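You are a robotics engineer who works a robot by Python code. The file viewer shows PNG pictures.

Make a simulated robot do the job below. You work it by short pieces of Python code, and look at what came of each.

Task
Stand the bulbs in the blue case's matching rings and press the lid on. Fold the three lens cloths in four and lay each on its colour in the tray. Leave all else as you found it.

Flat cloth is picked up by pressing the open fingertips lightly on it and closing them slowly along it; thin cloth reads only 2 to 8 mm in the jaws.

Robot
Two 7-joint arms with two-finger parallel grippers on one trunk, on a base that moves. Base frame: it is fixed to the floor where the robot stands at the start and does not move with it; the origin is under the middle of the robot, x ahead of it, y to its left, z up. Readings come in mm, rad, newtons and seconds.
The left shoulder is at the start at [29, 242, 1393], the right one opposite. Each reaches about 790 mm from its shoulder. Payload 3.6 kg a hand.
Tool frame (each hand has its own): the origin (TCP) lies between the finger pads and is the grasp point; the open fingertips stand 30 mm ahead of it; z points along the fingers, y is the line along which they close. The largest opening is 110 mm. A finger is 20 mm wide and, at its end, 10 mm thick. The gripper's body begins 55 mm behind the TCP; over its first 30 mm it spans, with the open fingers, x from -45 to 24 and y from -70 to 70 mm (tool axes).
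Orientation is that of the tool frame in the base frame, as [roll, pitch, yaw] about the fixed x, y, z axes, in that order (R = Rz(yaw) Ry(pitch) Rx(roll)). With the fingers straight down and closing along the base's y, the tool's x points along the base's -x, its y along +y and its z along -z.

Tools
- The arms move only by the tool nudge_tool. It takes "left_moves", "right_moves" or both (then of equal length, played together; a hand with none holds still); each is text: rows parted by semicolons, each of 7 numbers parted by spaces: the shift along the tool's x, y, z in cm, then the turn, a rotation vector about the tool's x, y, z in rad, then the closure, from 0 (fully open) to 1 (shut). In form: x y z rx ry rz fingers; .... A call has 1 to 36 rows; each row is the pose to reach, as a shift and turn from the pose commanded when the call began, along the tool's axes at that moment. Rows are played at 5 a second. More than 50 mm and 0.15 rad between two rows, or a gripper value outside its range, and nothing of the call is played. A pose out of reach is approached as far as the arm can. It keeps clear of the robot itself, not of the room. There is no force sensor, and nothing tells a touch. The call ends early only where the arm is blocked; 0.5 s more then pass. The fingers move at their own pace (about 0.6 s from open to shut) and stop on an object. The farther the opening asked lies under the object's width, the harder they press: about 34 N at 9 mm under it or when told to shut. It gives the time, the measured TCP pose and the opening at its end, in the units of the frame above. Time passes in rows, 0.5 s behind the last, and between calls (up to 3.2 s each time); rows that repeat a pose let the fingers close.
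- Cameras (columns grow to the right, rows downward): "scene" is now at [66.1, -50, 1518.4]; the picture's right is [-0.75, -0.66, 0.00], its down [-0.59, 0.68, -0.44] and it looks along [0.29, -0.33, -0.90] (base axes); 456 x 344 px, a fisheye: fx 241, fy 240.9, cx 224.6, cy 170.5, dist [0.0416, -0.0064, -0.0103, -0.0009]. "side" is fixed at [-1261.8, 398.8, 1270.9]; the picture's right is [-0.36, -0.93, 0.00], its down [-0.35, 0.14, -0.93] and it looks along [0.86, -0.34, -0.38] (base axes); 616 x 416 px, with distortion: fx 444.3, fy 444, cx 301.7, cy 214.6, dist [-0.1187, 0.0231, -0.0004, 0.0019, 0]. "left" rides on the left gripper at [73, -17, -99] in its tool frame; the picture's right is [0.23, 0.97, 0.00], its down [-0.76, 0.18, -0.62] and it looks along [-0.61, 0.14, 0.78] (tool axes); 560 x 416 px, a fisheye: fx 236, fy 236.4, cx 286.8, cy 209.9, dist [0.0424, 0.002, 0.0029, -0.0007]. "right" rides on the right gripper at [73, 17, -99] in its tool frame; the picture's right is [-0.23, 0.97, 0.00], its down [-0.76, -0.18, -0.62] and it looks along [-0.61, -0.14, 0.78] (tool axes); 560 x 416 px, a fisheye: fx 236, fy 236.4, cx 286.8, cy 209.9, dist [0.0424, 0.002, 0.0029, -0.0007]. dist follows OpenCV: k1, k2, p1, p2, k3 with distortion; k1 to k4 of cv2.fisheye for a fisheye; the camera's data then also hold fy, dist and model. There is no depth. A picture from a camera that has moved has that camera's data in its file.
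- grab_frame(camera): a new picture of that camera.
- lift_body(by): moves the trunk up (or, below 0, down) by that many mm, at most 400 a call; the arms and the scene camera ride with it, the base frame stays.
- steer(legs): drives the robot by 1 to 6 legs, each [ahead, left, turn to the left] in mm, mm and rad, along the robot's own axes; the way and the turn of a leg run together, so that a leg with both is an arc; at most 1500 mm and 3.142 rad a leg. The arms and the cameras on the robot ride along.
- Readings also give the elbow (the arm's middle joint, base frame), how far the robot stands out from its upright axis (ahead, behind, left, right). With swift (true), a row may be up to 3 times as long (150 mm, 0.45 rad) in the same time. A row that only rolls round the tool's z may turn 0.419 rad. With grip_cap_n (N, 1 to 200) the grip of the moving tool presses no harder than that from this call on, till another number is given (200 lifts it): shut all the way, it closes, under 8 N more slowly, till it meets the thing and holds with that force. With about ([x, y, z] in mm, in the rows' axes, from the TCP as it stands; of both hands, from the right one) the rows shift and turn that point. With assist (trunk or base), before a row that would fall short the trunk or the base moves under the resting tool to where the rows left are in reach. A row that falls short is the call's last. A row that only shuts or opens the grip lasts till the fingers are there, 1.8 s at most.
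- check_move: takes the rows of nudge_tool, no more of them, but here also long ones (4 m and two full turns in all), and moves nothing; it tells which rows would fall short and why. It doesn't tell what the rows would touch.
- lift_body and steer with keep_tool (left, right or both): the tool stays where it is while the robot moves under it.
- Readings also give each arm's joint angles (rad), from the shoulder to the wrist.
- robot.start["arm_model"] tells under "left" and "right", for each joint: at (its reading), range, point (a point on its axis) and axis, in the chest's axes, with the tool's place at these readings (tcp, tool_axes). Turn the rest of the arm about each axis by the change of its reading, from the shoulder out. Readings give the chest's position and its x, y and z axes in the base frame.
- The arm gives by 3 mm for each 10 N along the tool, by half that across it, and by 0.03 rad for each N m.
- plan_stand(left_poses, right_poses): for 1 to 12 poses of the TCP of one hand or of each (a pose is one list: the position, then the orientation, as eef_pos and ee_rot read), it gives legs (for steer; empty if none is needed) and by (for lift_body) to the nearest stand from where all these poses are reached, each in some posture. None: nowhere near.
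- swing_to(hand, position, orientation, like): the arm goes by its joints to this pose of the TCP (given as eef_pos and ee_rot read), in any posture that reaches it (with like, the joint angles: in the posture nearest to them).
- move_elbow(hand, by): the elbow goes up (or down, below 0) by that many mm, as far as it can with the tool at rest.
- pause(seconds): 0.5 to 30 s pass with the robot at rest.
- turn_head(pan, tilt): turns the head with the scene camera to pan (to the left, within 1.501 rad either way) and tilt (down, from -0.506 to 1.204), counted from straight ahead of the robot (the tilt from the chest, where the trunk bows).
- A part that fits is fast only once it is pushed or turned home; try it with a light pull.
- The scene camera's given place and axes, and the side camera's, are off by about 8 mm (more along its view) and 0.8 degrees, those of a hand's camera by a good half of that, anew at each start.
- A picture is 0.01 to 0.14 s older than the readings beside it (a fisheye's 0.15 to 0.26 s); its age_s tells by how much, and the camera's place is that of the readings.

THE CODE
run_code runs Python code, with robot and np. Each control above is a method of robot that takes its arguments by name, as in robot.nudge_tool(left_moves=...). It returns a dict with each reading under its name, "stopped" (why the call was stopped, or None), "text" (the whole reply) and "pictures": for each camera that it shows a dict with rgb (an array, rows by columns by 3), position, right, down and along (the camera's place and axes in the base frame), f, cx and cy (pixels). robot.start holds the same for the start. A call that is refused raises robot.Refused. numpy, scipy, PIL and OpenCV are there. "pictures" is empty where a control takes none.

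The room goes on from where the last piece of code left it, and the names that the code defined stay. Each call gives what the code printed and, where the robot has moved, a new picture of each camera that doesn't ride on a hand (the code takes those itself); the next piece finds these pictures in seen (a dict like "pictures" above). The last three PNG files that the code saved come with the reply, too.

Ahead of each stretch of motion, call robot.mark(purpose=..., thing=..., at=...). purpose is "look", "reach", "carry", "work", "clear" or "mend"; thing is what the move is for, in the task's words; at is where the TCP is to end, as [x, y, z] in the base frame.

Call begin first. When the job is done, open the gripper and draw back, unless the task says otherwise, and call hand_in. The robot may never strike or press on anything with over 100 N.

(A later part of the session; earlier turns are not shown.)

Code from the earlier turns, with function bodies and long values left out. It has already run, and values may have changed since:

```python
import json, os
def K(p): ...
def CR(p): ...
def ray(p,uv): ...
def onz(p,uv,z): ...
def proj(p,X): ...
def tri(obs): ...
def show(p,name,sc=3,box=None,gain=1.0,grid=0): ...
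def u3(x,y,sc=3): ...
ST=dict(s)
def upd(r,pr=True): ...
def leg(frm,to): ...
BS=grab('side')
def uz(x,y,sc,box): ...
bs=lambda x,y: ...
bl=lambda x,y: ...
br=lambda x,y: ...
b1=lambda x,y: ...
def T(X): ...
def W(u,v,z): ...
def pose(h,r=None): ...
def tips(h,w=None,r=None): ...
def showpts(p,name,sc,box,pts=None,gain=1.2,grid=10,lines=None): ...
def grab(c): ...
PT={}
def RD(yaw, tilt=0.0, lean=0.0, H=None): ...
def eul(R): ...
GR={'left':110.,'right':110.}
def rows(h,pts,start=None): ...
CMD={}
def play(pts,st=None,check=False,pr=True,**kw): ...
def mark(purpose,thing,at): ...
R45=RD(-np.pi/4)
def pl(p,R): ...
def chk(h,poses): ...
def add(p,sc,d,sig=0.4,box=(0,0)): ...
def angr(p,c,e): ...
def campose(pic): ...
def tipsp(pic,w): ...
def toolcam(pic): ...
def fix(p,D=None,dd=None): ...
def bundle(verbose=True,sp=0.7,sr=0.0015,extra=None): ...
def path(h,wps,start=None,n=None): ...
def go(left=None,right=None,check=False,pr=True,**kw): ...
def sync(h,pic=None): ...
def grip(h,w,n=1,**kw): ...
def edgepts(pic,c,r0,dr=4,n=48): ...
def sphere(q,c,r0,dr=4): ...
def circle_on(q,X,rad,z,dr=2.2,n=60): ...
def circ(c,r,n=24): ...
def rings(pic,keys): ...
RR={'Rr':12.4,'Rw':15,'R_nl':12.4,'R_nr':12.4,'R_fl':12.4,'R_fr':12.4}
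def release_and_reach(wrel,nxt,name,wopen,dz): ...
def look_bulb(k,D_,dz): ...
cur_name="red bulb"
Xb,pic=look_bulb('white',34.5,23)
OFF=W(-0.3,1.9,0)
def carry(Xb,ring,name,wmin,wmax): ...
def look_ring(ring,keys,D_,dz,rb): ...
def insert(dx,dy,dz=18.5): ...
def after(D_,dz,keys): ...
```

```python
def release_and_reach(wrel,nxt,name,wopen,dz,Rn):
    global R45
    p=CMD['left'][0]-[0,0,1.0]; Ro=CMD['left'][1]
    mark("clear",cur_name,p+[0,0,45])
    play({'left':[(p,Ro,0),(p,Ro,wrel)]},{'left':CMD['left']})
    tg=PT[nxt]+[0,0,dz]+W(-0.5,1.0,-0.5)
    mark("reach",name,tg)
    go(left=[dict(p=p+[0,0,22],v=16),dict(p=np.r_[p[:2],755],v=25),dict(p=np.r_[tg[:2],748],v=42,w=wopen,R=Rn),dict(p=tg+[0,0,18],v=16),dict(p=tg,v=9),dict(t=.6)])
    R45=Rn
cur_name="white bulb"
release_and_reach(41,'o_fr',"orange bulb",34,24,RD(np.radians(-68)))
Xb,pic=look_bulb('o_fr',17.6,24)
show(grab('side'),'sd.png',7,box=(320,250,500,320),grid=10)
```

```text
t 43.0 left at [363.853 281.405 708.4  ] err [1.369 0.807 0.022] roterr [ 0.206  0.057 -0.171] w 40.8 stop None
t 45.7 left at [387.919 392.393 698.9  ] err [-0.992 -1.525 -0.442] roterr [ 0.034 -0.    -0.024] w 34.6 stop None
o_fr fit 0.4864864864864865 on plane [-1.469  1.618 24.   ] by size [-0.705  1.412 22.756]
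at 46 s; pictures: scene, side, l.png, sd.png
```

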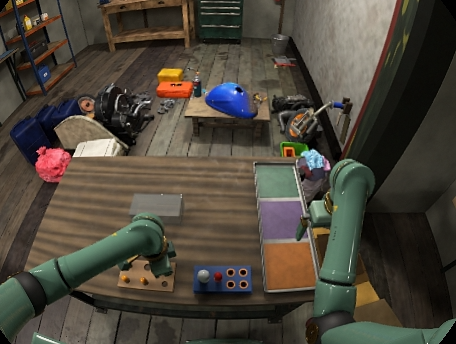

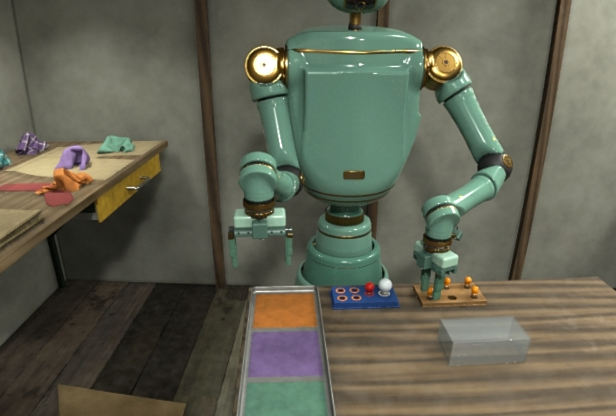

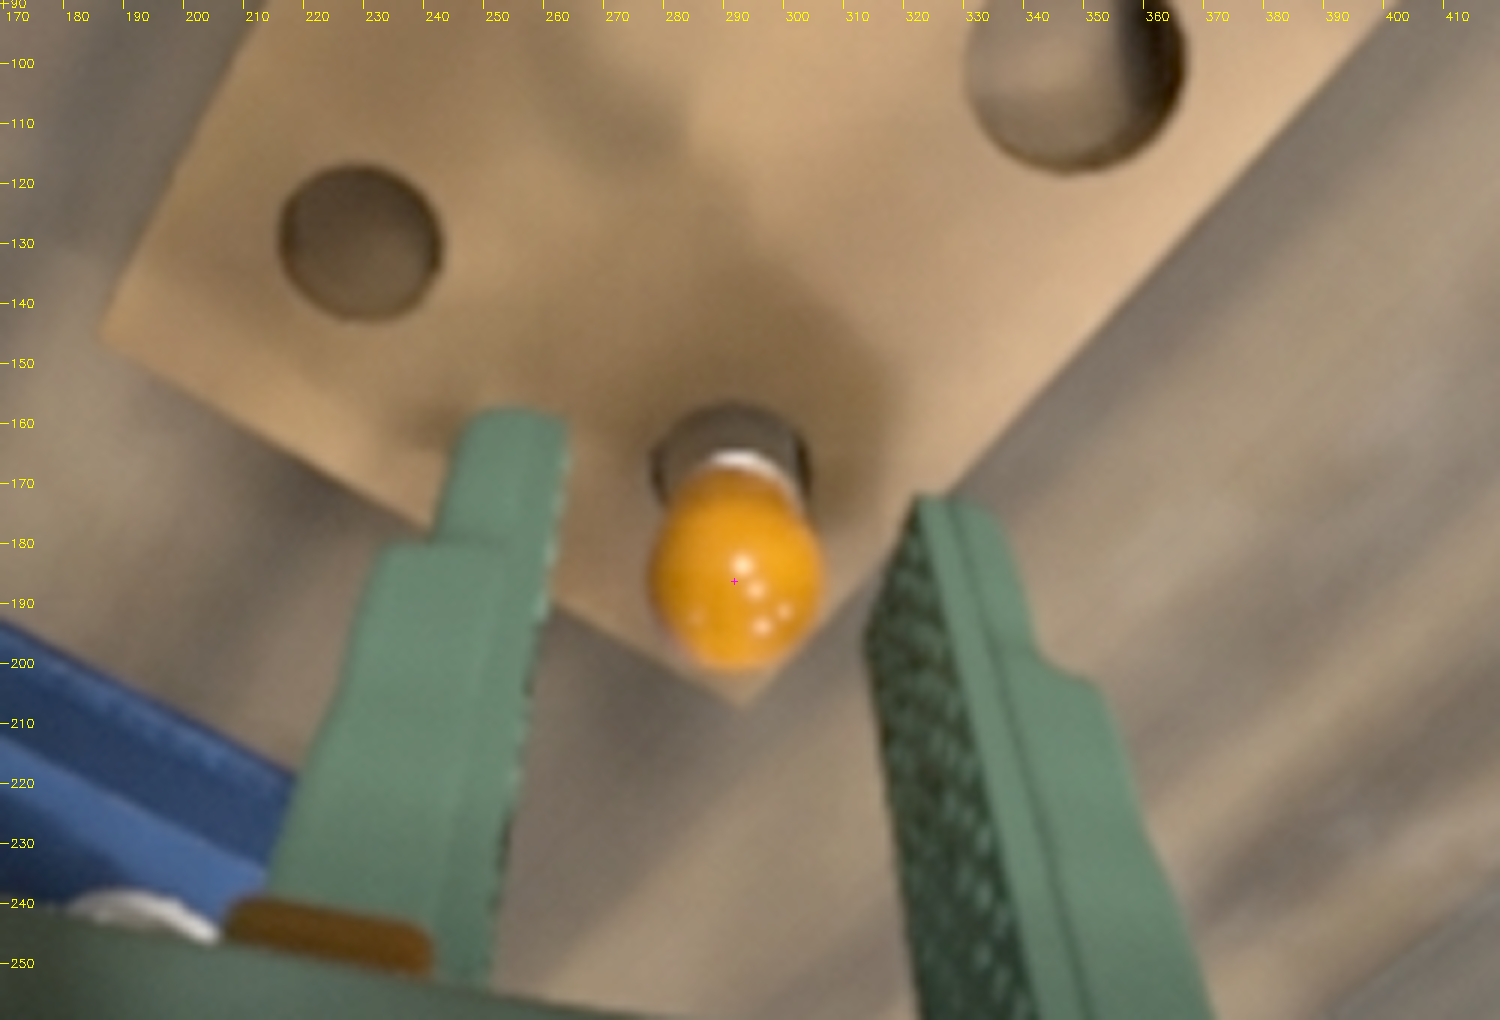

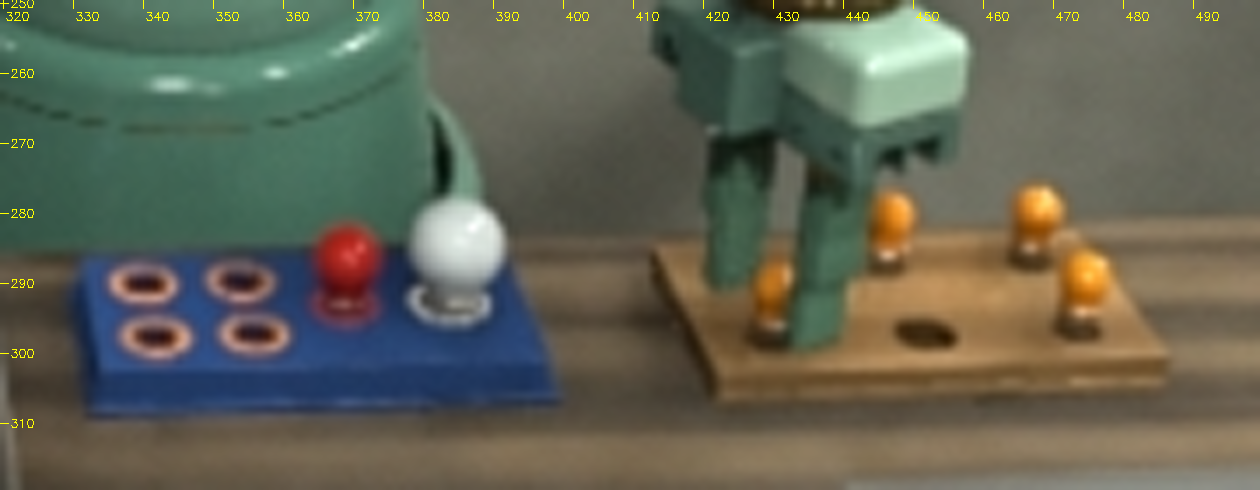

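```python
def carry(Xb,ring,name,wmin,wmax):
    p0=CMD['left'][0]+R45@np.array([Xb[0],Xb[1],0]); w=GR['left']
    pre=[(p0,R45,w)] if np.hypot(*Xb[:2])>0.9 else []
    if not pre: p0=CMD['left'][0]
    play({'left':pre+[(p0,R45,0)]},{'left':CMD['left']},grip_cap_n=8)
    if not wmin<ST['left_grip_width']<wmax: print('width?'); return None
    hv=PT[ring]+OFF; hv[2]=p0[2]+21
    mark("carry",name,hv-[0,0,19])
    go(left=[dict(p=p0+[0,0,20],v=12),dict(p=p0+[0,0,74],v=28),dict(p=hv+[0,0,53],v=40),dict(p=hv+[0,0,14],v=14),dict(p=hv,v=6),dict(t=1)])
    return p0
OFF=W(-0.6,1.9,0)
pk=carry(np.array([-1.1,1.2]),'R_nl',"orange bulb",14,20)
Xr,Xg,pic=look_ring('R_nl',['R_nl','R_nr'],17.6,23.5,7)
```

```text
t 47.8 left at [390.224 393.068 700.6  ] err [-0.212 -0.279  1.258] roterr [ 0.378 -0.058 -0.081] w 16.4 stop None
t 51.5 left at [345.261 202.574 721.3  ] err [ 0.862 -2.242  0.958] roterr [0.149 0.    0.033] w 16.5 stop None
   R_nl [0.447 1.21  0.   ] 12.44 0.77
   R_nr [0.911 0.611 0.   ] 13.11 0.42
ring in tool [-0.224 -0.182 61.757] globe [-0.416  0.963 23.5  ] 0.8571428571428571
at 52 s; pictures: scene, side, l.png
```

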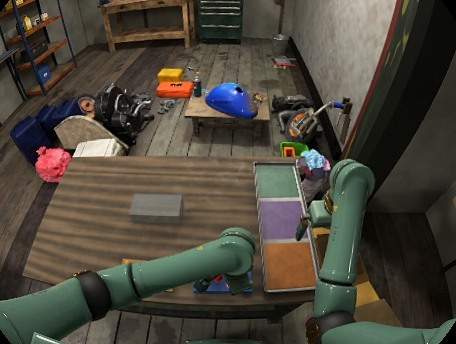

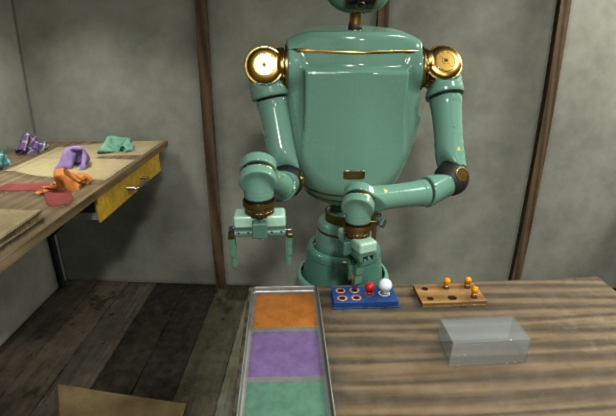

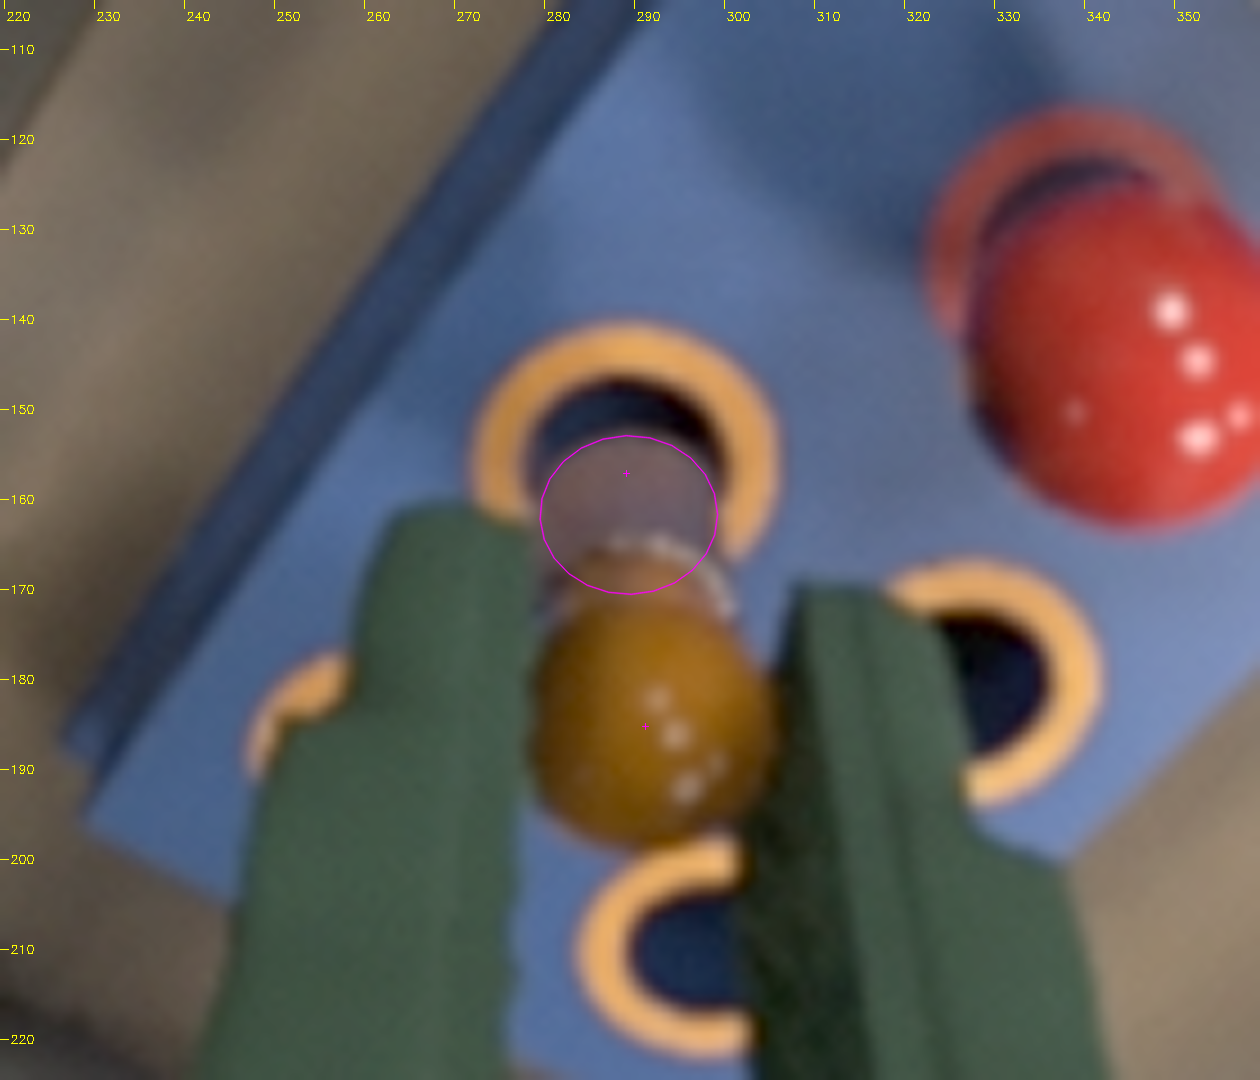

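```python
cur_name="orange bulb"
insert(0,0.1)
X=after(17.6,23.5,[])
os.replace('l.png','l0.png')
if np.linalg.norm(X-Xg)<0.7:
    release_and_reach(25,'o_nm',"orange bulb",34,24,RD(np.radians(-45)))
    Xb,pic=look_bulb('o_nm',17.6,23.5)
    show(grab('side'),'sd.png',7,box=(320,250,500,320),grid=10)
```

```text
t 53.1 left at [346.873 202.803 702.6  ] err [ 2.381 -2.05   0.758] roterr [0.149 0.    0.033] w 16.5 stop None
globe [-0.226  0.862 23.5  ] 0.6744186046511628
t 54.5 left at [345.324 202.7   701.2  ] err [ 0.831 -2.152  0.358] roterr [0.149 0.    0.033] w 24.9 stop None
t 57.6 left at [342.93  448.843 700.4  ] err [ 1.165 -3.232  0.832] roterr [0.033 0.229 0.23 ] w 33.5 stop None
o_nm fit 0.7857142857142857 on plane [ 2.267  1.136 23.5  ] by size [ 0.364  1.663 26.75 ]
at 58 s; pictures: scene, side, l0.png, l.png, sd.png
```

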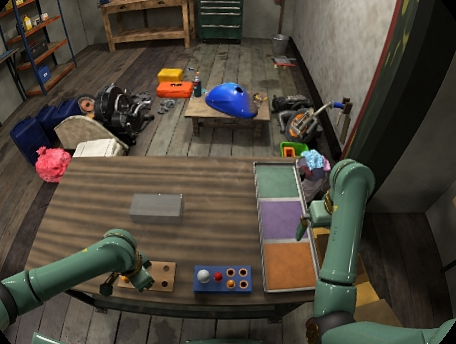

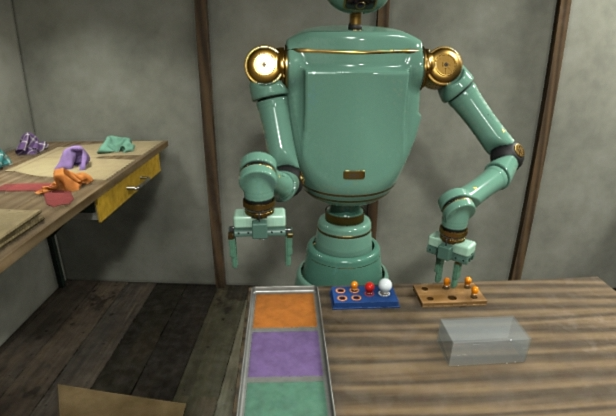

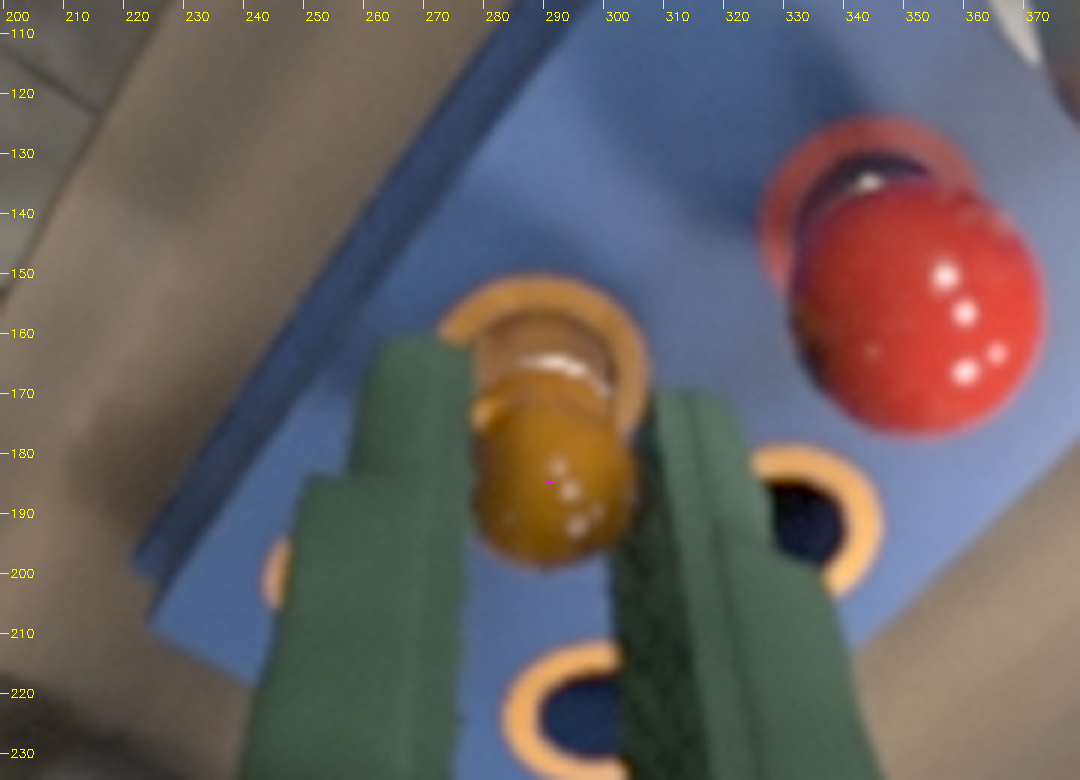

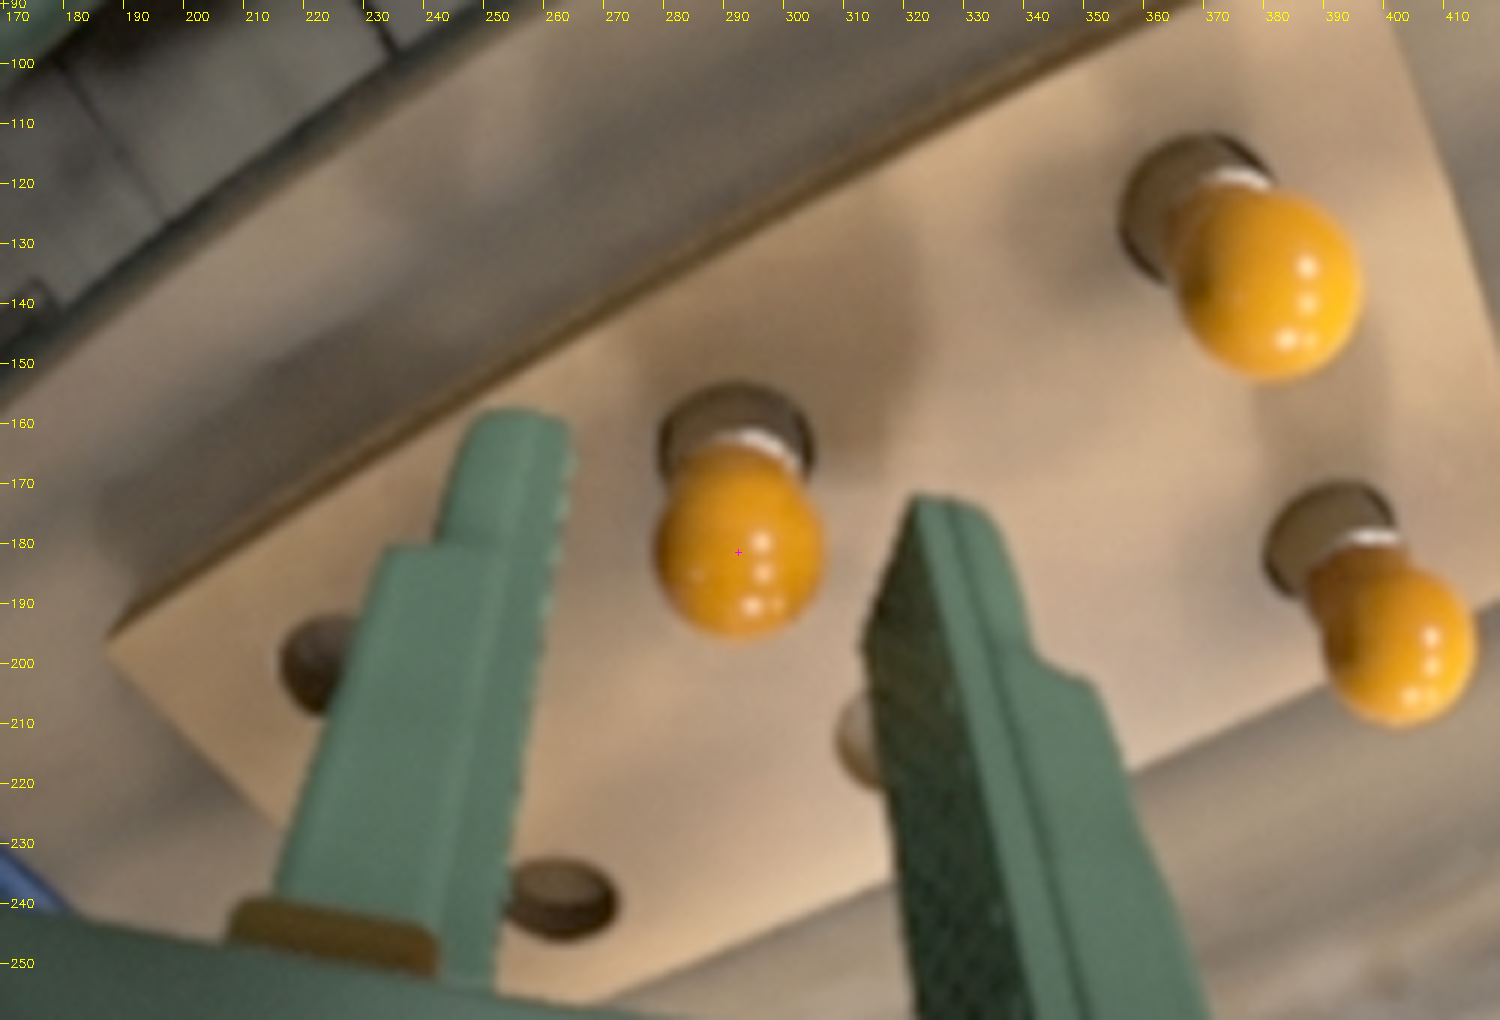

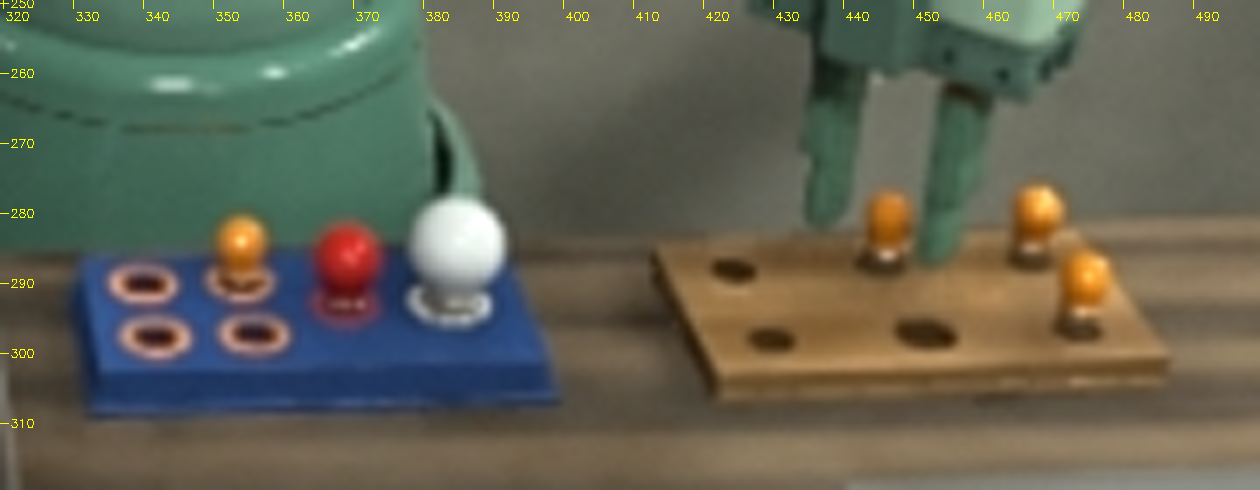

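```python
OFF=W(-0.5,2.3,0)
pk=carry(np.array([1.8,0.6]),'R_fl',"orange bulb",14,20)
Xr,Xg,pic=look_ring('R_fl',['R_fl'],17.6,24,7)
```

```text
t 59.5 left at [342.408 452.256 700.9  ] err [ 1.491 -1.516  1.332] roterr [0.205 0.459 0.229] w 16.7 stop None
t 63.4 left at [380.898 203.031 720.6  ] err [ 0.227 -1.905  0.032] roterr [0.033 0.229 0.23 ] w 16.7 stop None
   R_fl [1.23  0.764 0.   ] 12.39 0.82
ring in tool [-1.233  1.414 63.013] globe [-0.985  1.027 24.   ] 0.631578947368421
at 63 s; pictures: scene, side, l.png
```

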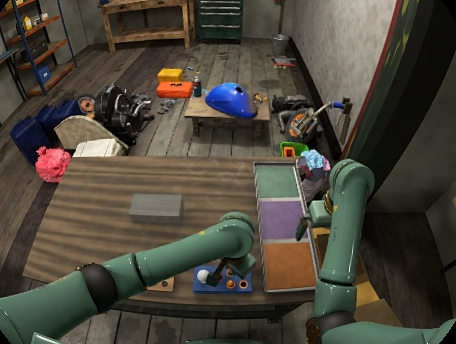

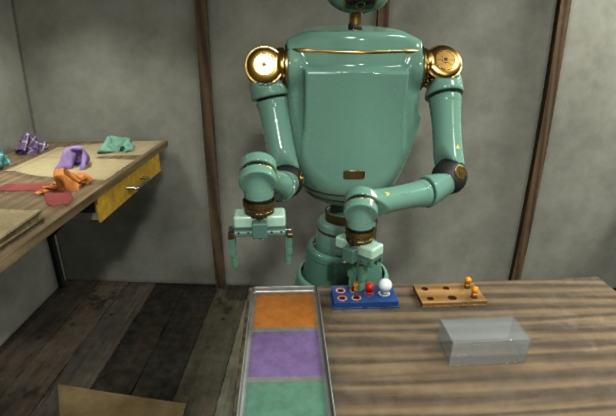

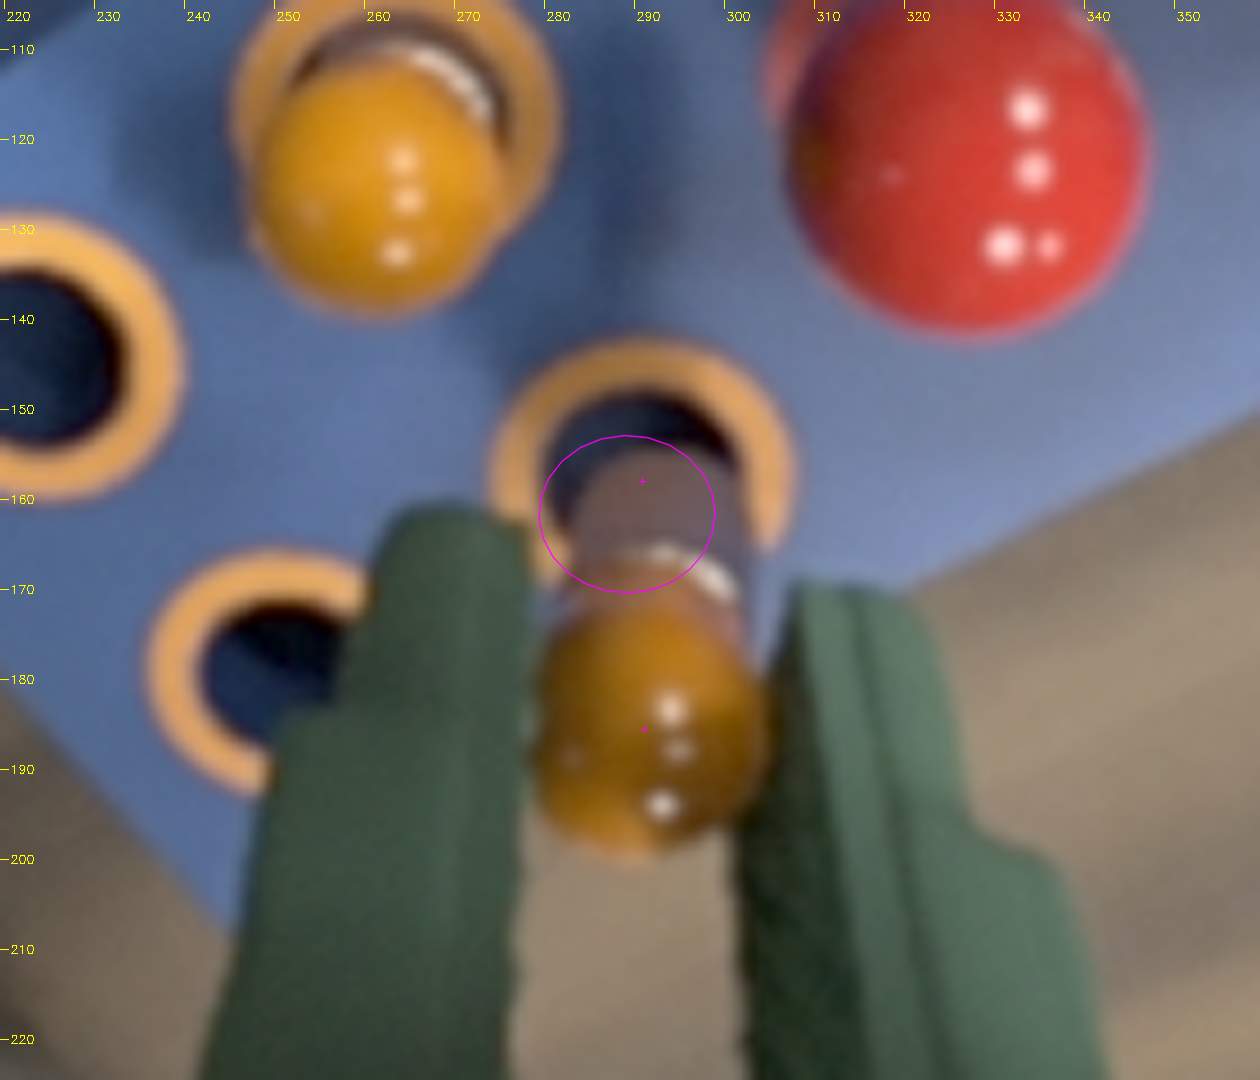

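```python
insert(0,-1.0)
X=after(17.6,24,[])
os.replace('l.png','l0.png')
if np.linalg.norm(X-Xg)<0.7:
    PT['o_nl']=PT['o_nl']+W(-0.8,1.5,0)
    release_and_reach(25,'o_nl',"orange bulb",34,24,RD(np.radians(-45)))
    Xb,pic=look_bulb('o_nl',17.6,24)
    show(grab('side'),'sd.png',7,box=(320,250,500,320),grid=10)
```

```text
t 65.1 left at [381.278 202.843 702.7  ] err [ 1.314 -1.385  0.632] roterr [0.033 0.229 0.23 ] w 16.8 stop None
globe [-0.719  1.497 24.   ] 0.38095238095238093
t 66.0 left at [381.149 203.538 700.6  ] err [ 1.184 -0.69  -0.468] roterr [0.033 0.229 0.23 ] w 25.6 stop None
t 69.8 left at [342.059 511.263 699.8  ] err [ 0.954 -0.625 -0.304] roterr [0.148 0.115 0.23 ] w 34.6 stop None
o_nl fit 0.925 on plane [-2.554  1.031 24.   ] by size [-3.009  1.148 24.731]
at 70 s; pictures: scene, side, l0.png, l.png, sd.png
```

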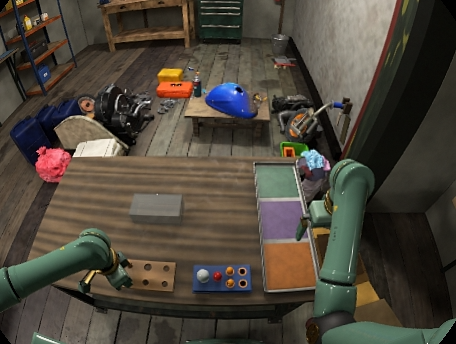

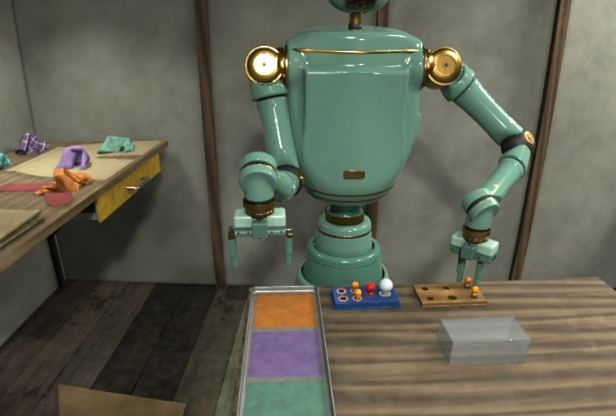

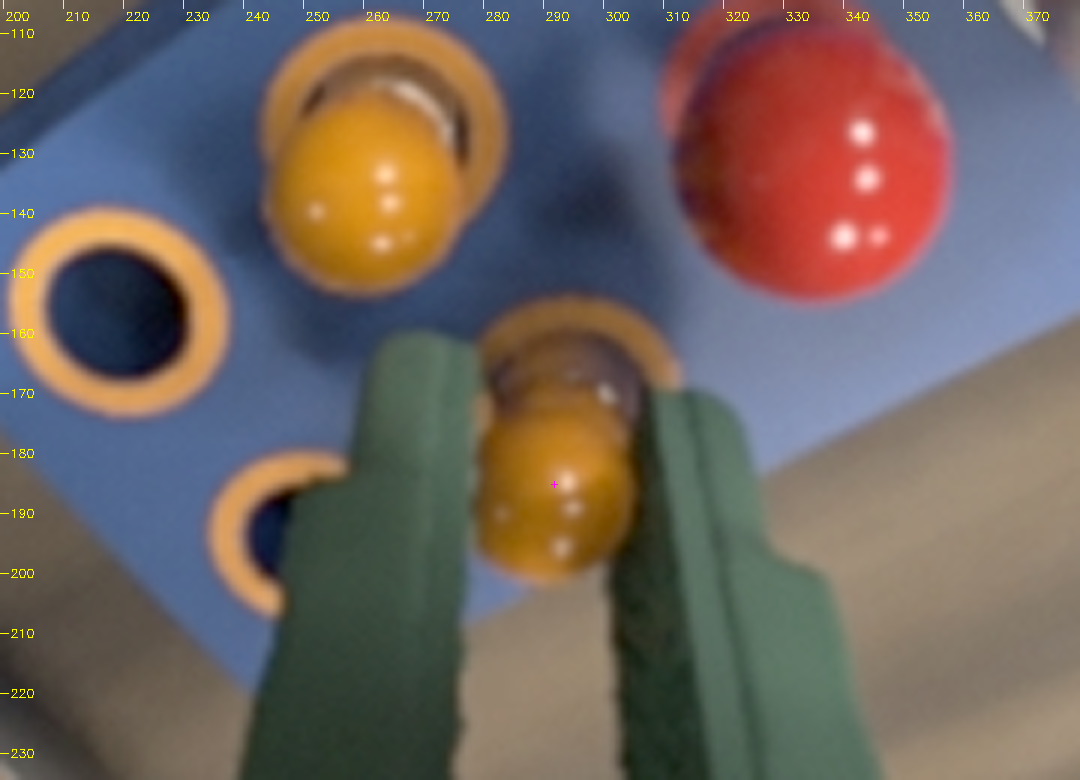

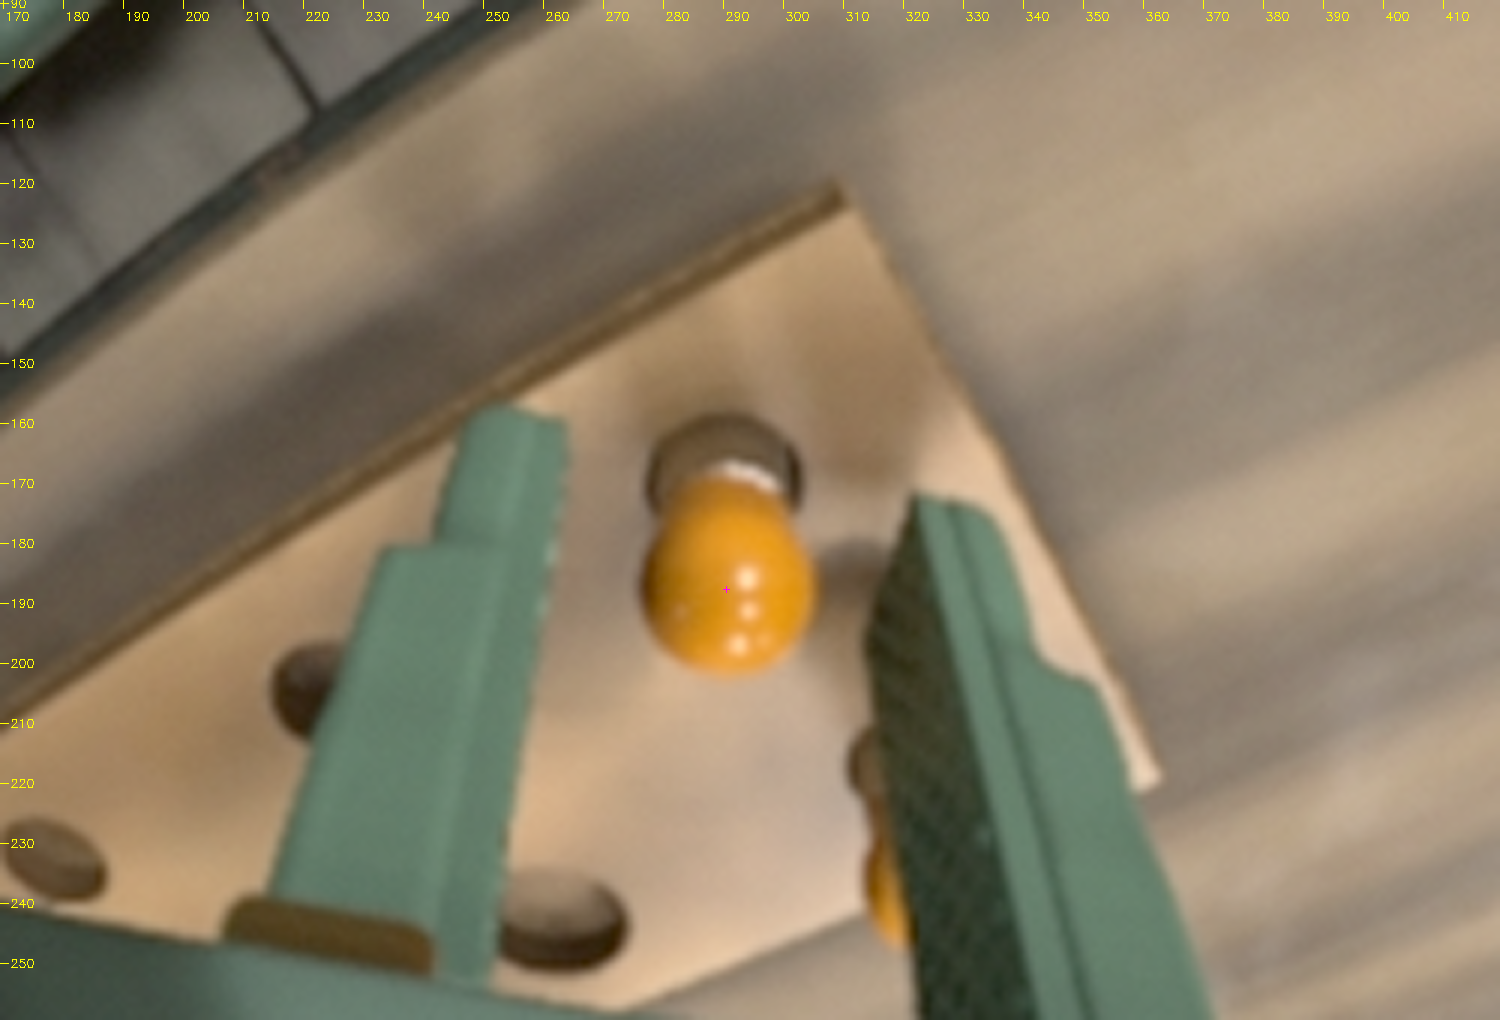

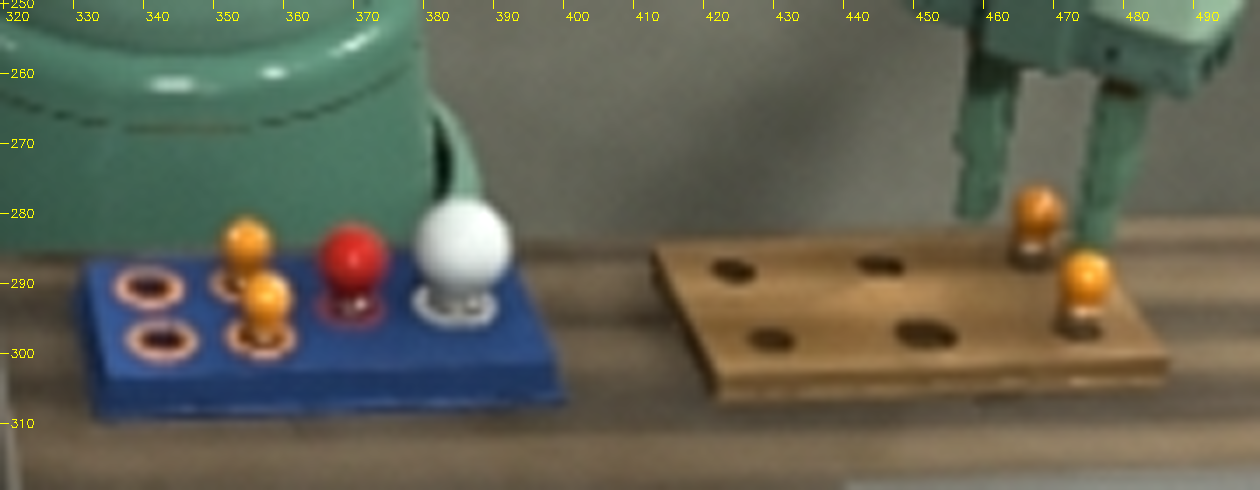

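```python
sdn=grab('side')
def ringshift(a,b,k):
    qa,qb=fix(a),fix(b); 
    def cen(q):
        c=proj(q,PT[k])[0]
        for it in range(3):
            x0,y0=int(round(c[0])),int(round(c[1])); im=q['rgb'][y0-4:y0+5,x0-6:x0+7].astype(float)
            w=np.clip(im[...,0]-60,0,None); yy,xx=np.mgrid[y0-4:y0+5,x0-6:x0+7]; c=np.array([(w*xx).sum(),(w*yy).sum()])/w.sum()
        return onz(q,[c],659.5)[0]
    return cen(qb)-cen(qa)
for k in('R_nr','R_fr'):
    d=ringshift(BS,sdn,k); print(k,T(d)); PT[k]=PT[k]+d+W(0.8,0.8,0)
OFF=W(-0.6,1.6,0)
pk=carry(np.array([-2.3,0.5]),'R_fr',"orange bulb",14,20)
Xr,Xg,pic=look_ring('R_fr',['R_fr'],17.6,24,7)
```

```text
R_nr [4.711 1.799 0.   ]
R_fr [1.916 1.561 0.   ]
t 71.4 left at [343.394 509.815 701.2  ] err [ 0.309 -0.801  1.096] roterr [ 0.378  0.171 -0.229] w 16.7 stop None
t 75.9 left at [383.437 168.416 721.4  ] err [ 0.453 -2.055  0.296] roterr [ 0.378  0.171 -0.229] w 16.7 stop None
   R_fr [-1.26  -0.209  0.   ] 12.35 0.88
ring in tool [ 0.769  0.282 62.522] globe [-0.493  1.023 24.   ] 0.5681818181818182
at 76 s; pictures: scene, side, l.png
```

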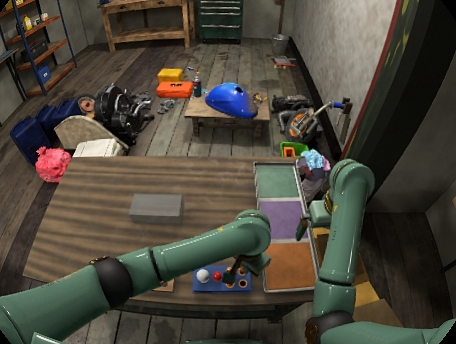

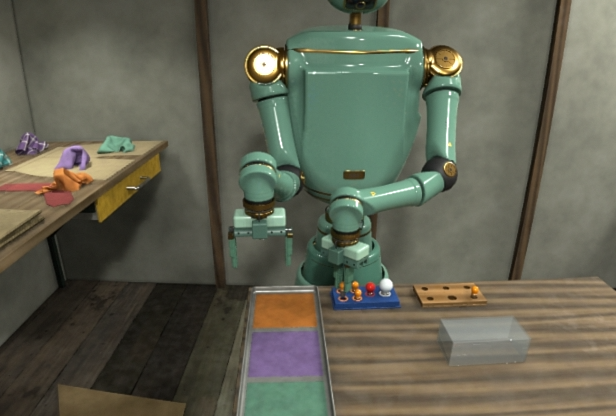

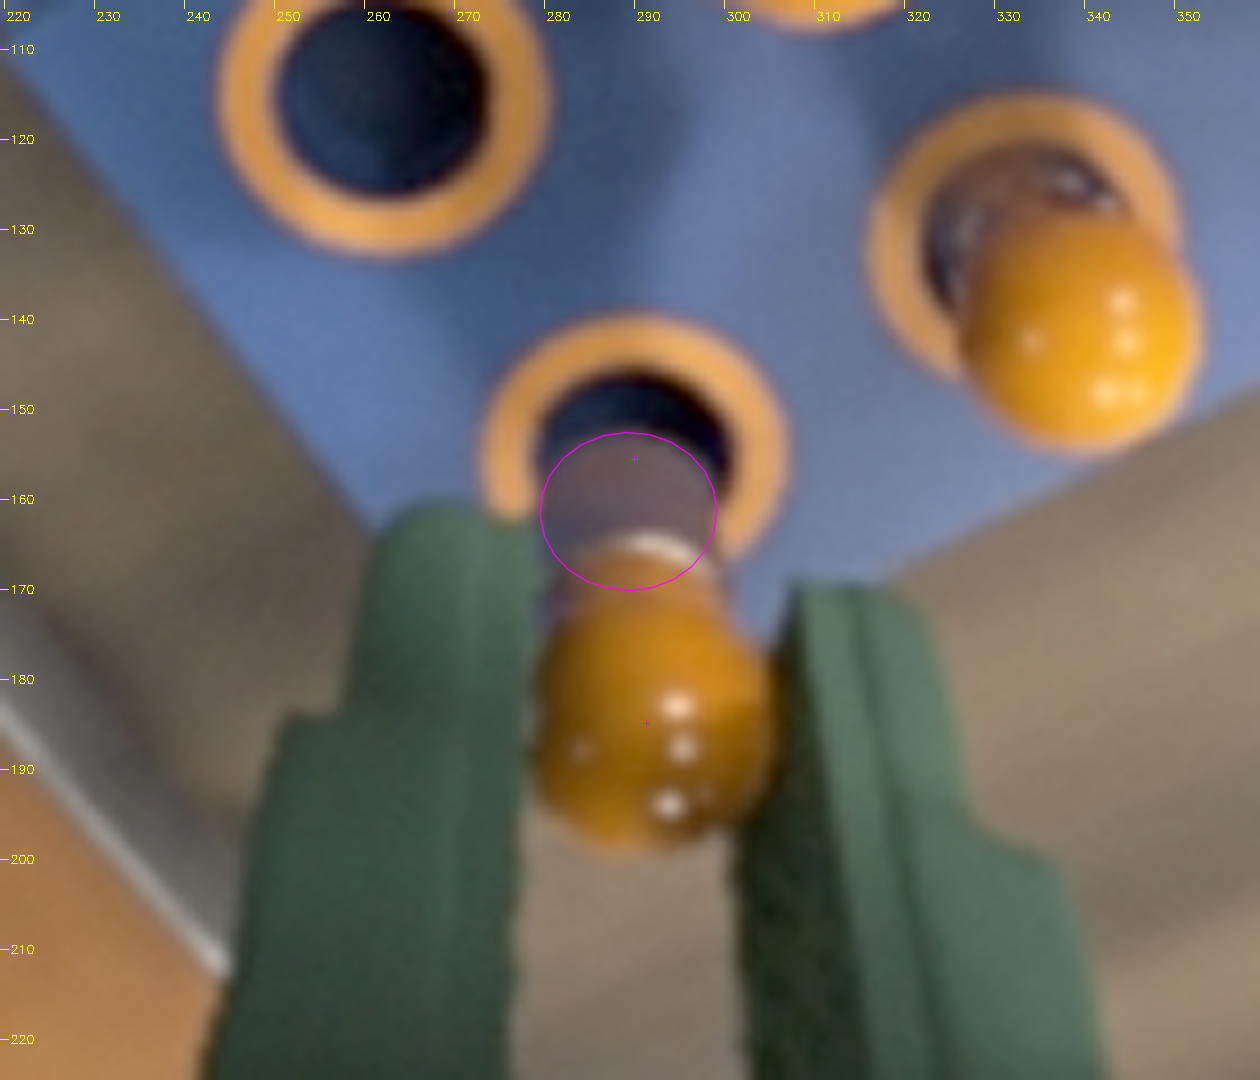

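```python
PT['R_nr']=PT['R_nr']+W(-2.5,0,0)
o=rings(pic,['R_nr','R_fr']); dRn=o['R_nr']-o['R_fr']; print(T(dRn))
insert(1.1,0.4)
cmd_fr=CMD['left'][0].copy()
X=after(17.6,24,[])
os.replace('l.png','l0.png')
if np.linalg.norm(X-Xg)<0.7:
    PT['o_fl']=PT['o_fl']+W(0.8,0,0)
    release_and_reach(25,'o_fl',"orange bulb",34,24,RD(np.radians(-45)))
    Xb,pic=look_bulb('o_fl',17.6,24)
    show(grab('side'),'sd.png',7,box=(320,250,500,320),grid=10)
```

```text
R_nr [-1.381 -0.99   0.   ] 12.43 1.0
   R_fr [-1.26  -0.209  0.   ] 12.35 0.88
[-35.997  -0.263   0.   ]
t 77.7 left at [384.504 170.255 702.9  ] err [ 2.015 -1.277  0.296] roterr [ 0.378  0.171 -0.229] w 16.7 stop None
globe [-1.2    1.341 24.   ] 0.5813953488372093
at 78 s; pictures: scene, side, l0.png, sd.png
```

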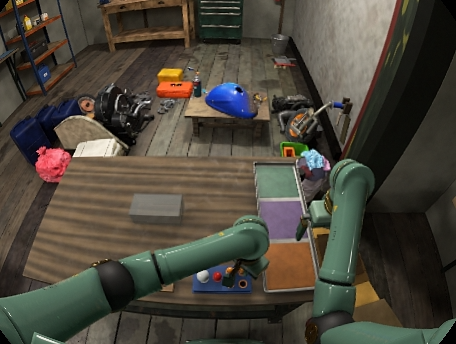

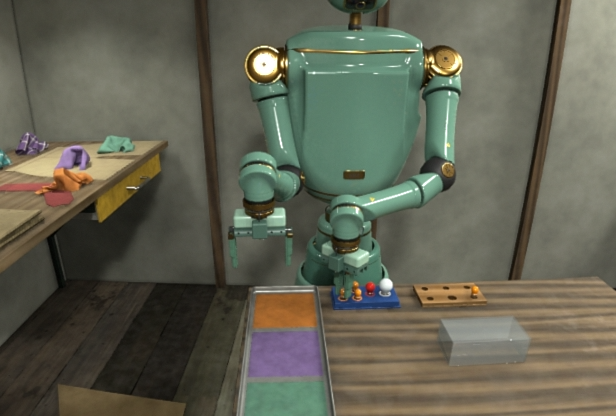

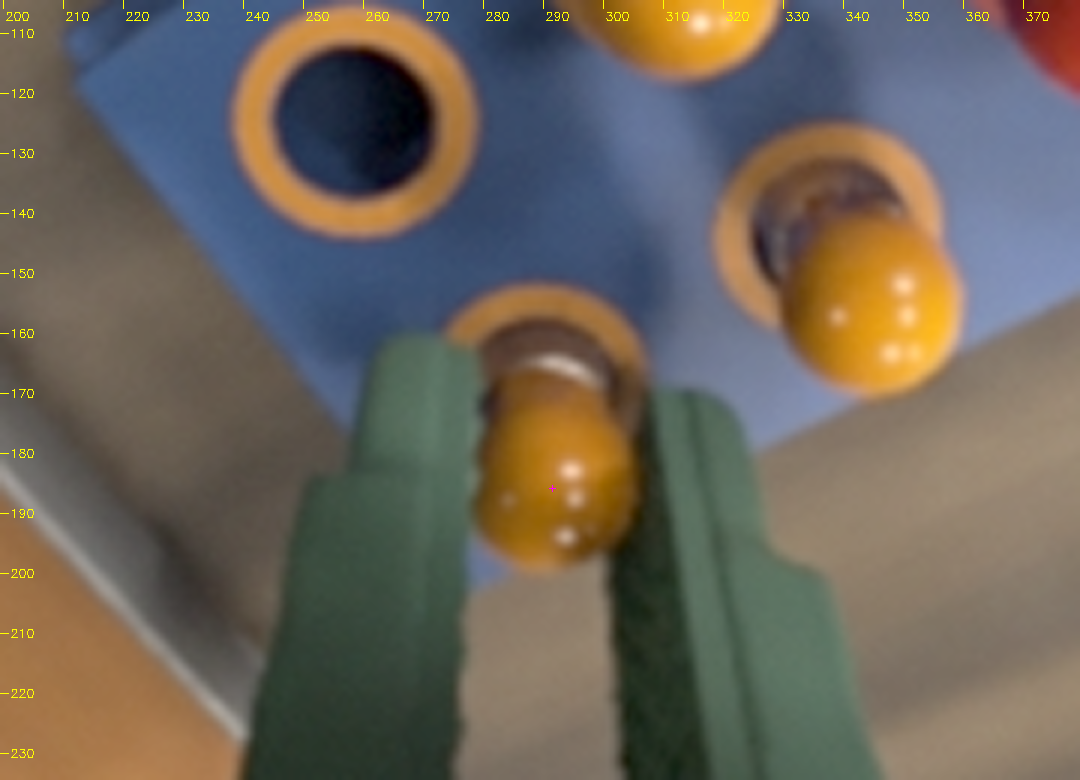

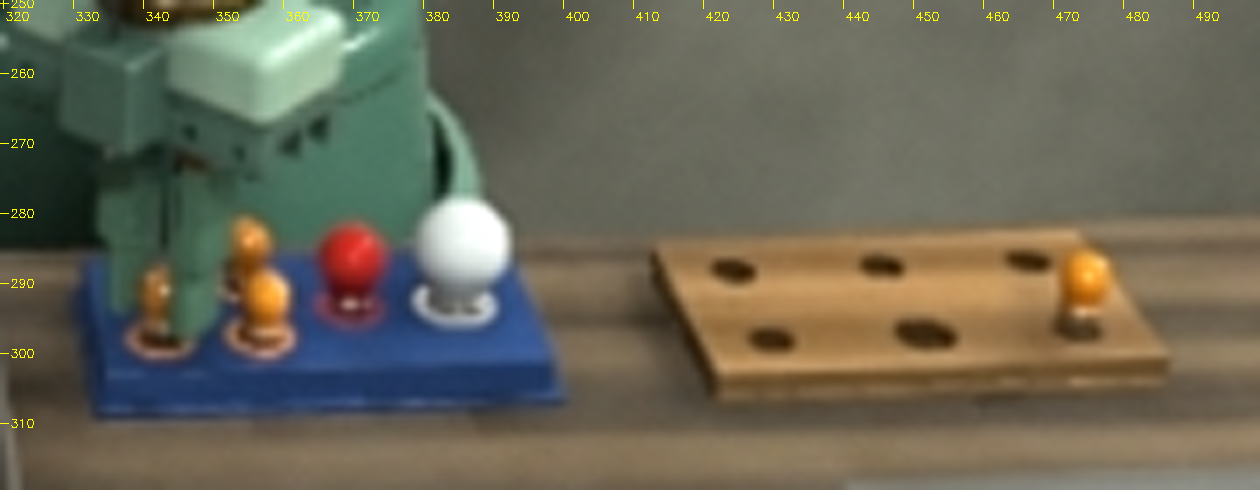

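```python
PT['o_fl']=PT['o_fl']+W(0.8,0,0)
release_and_reach(25,'o_fl',"orange bulb",34,24,RD(np.radians(-45)))
Xb,pic=look_bulb('o_fl',17.6,24)
sdn=grab('side');show(sdn,'sd.png',14,box=(322,270,410,315),grid=10)
sc=grab('scene');show(sc,'s.png',14,box=(185,255,260,300),grid=10)
```

```text
t 78.4 left at [384.021 171.992 703.4  ] err [1.532 0.46  1.796] roterr [ 0.378  0.171 -0.229] w 25.3 stop None
t 82.0 left at [390.299 508.176 700.4  ] err [-0.814 -2.053  0.919] roterr [ 0.092  0.286 -0.114] w 34.3 stop None
o_fl fit 0.7380952380952381 on plane [ 0.25   0.291 24.   ] by size [-1.056  0.627 26.178]
at 82 s; pictures: scene, side, l.png, sd.png, s.png
```

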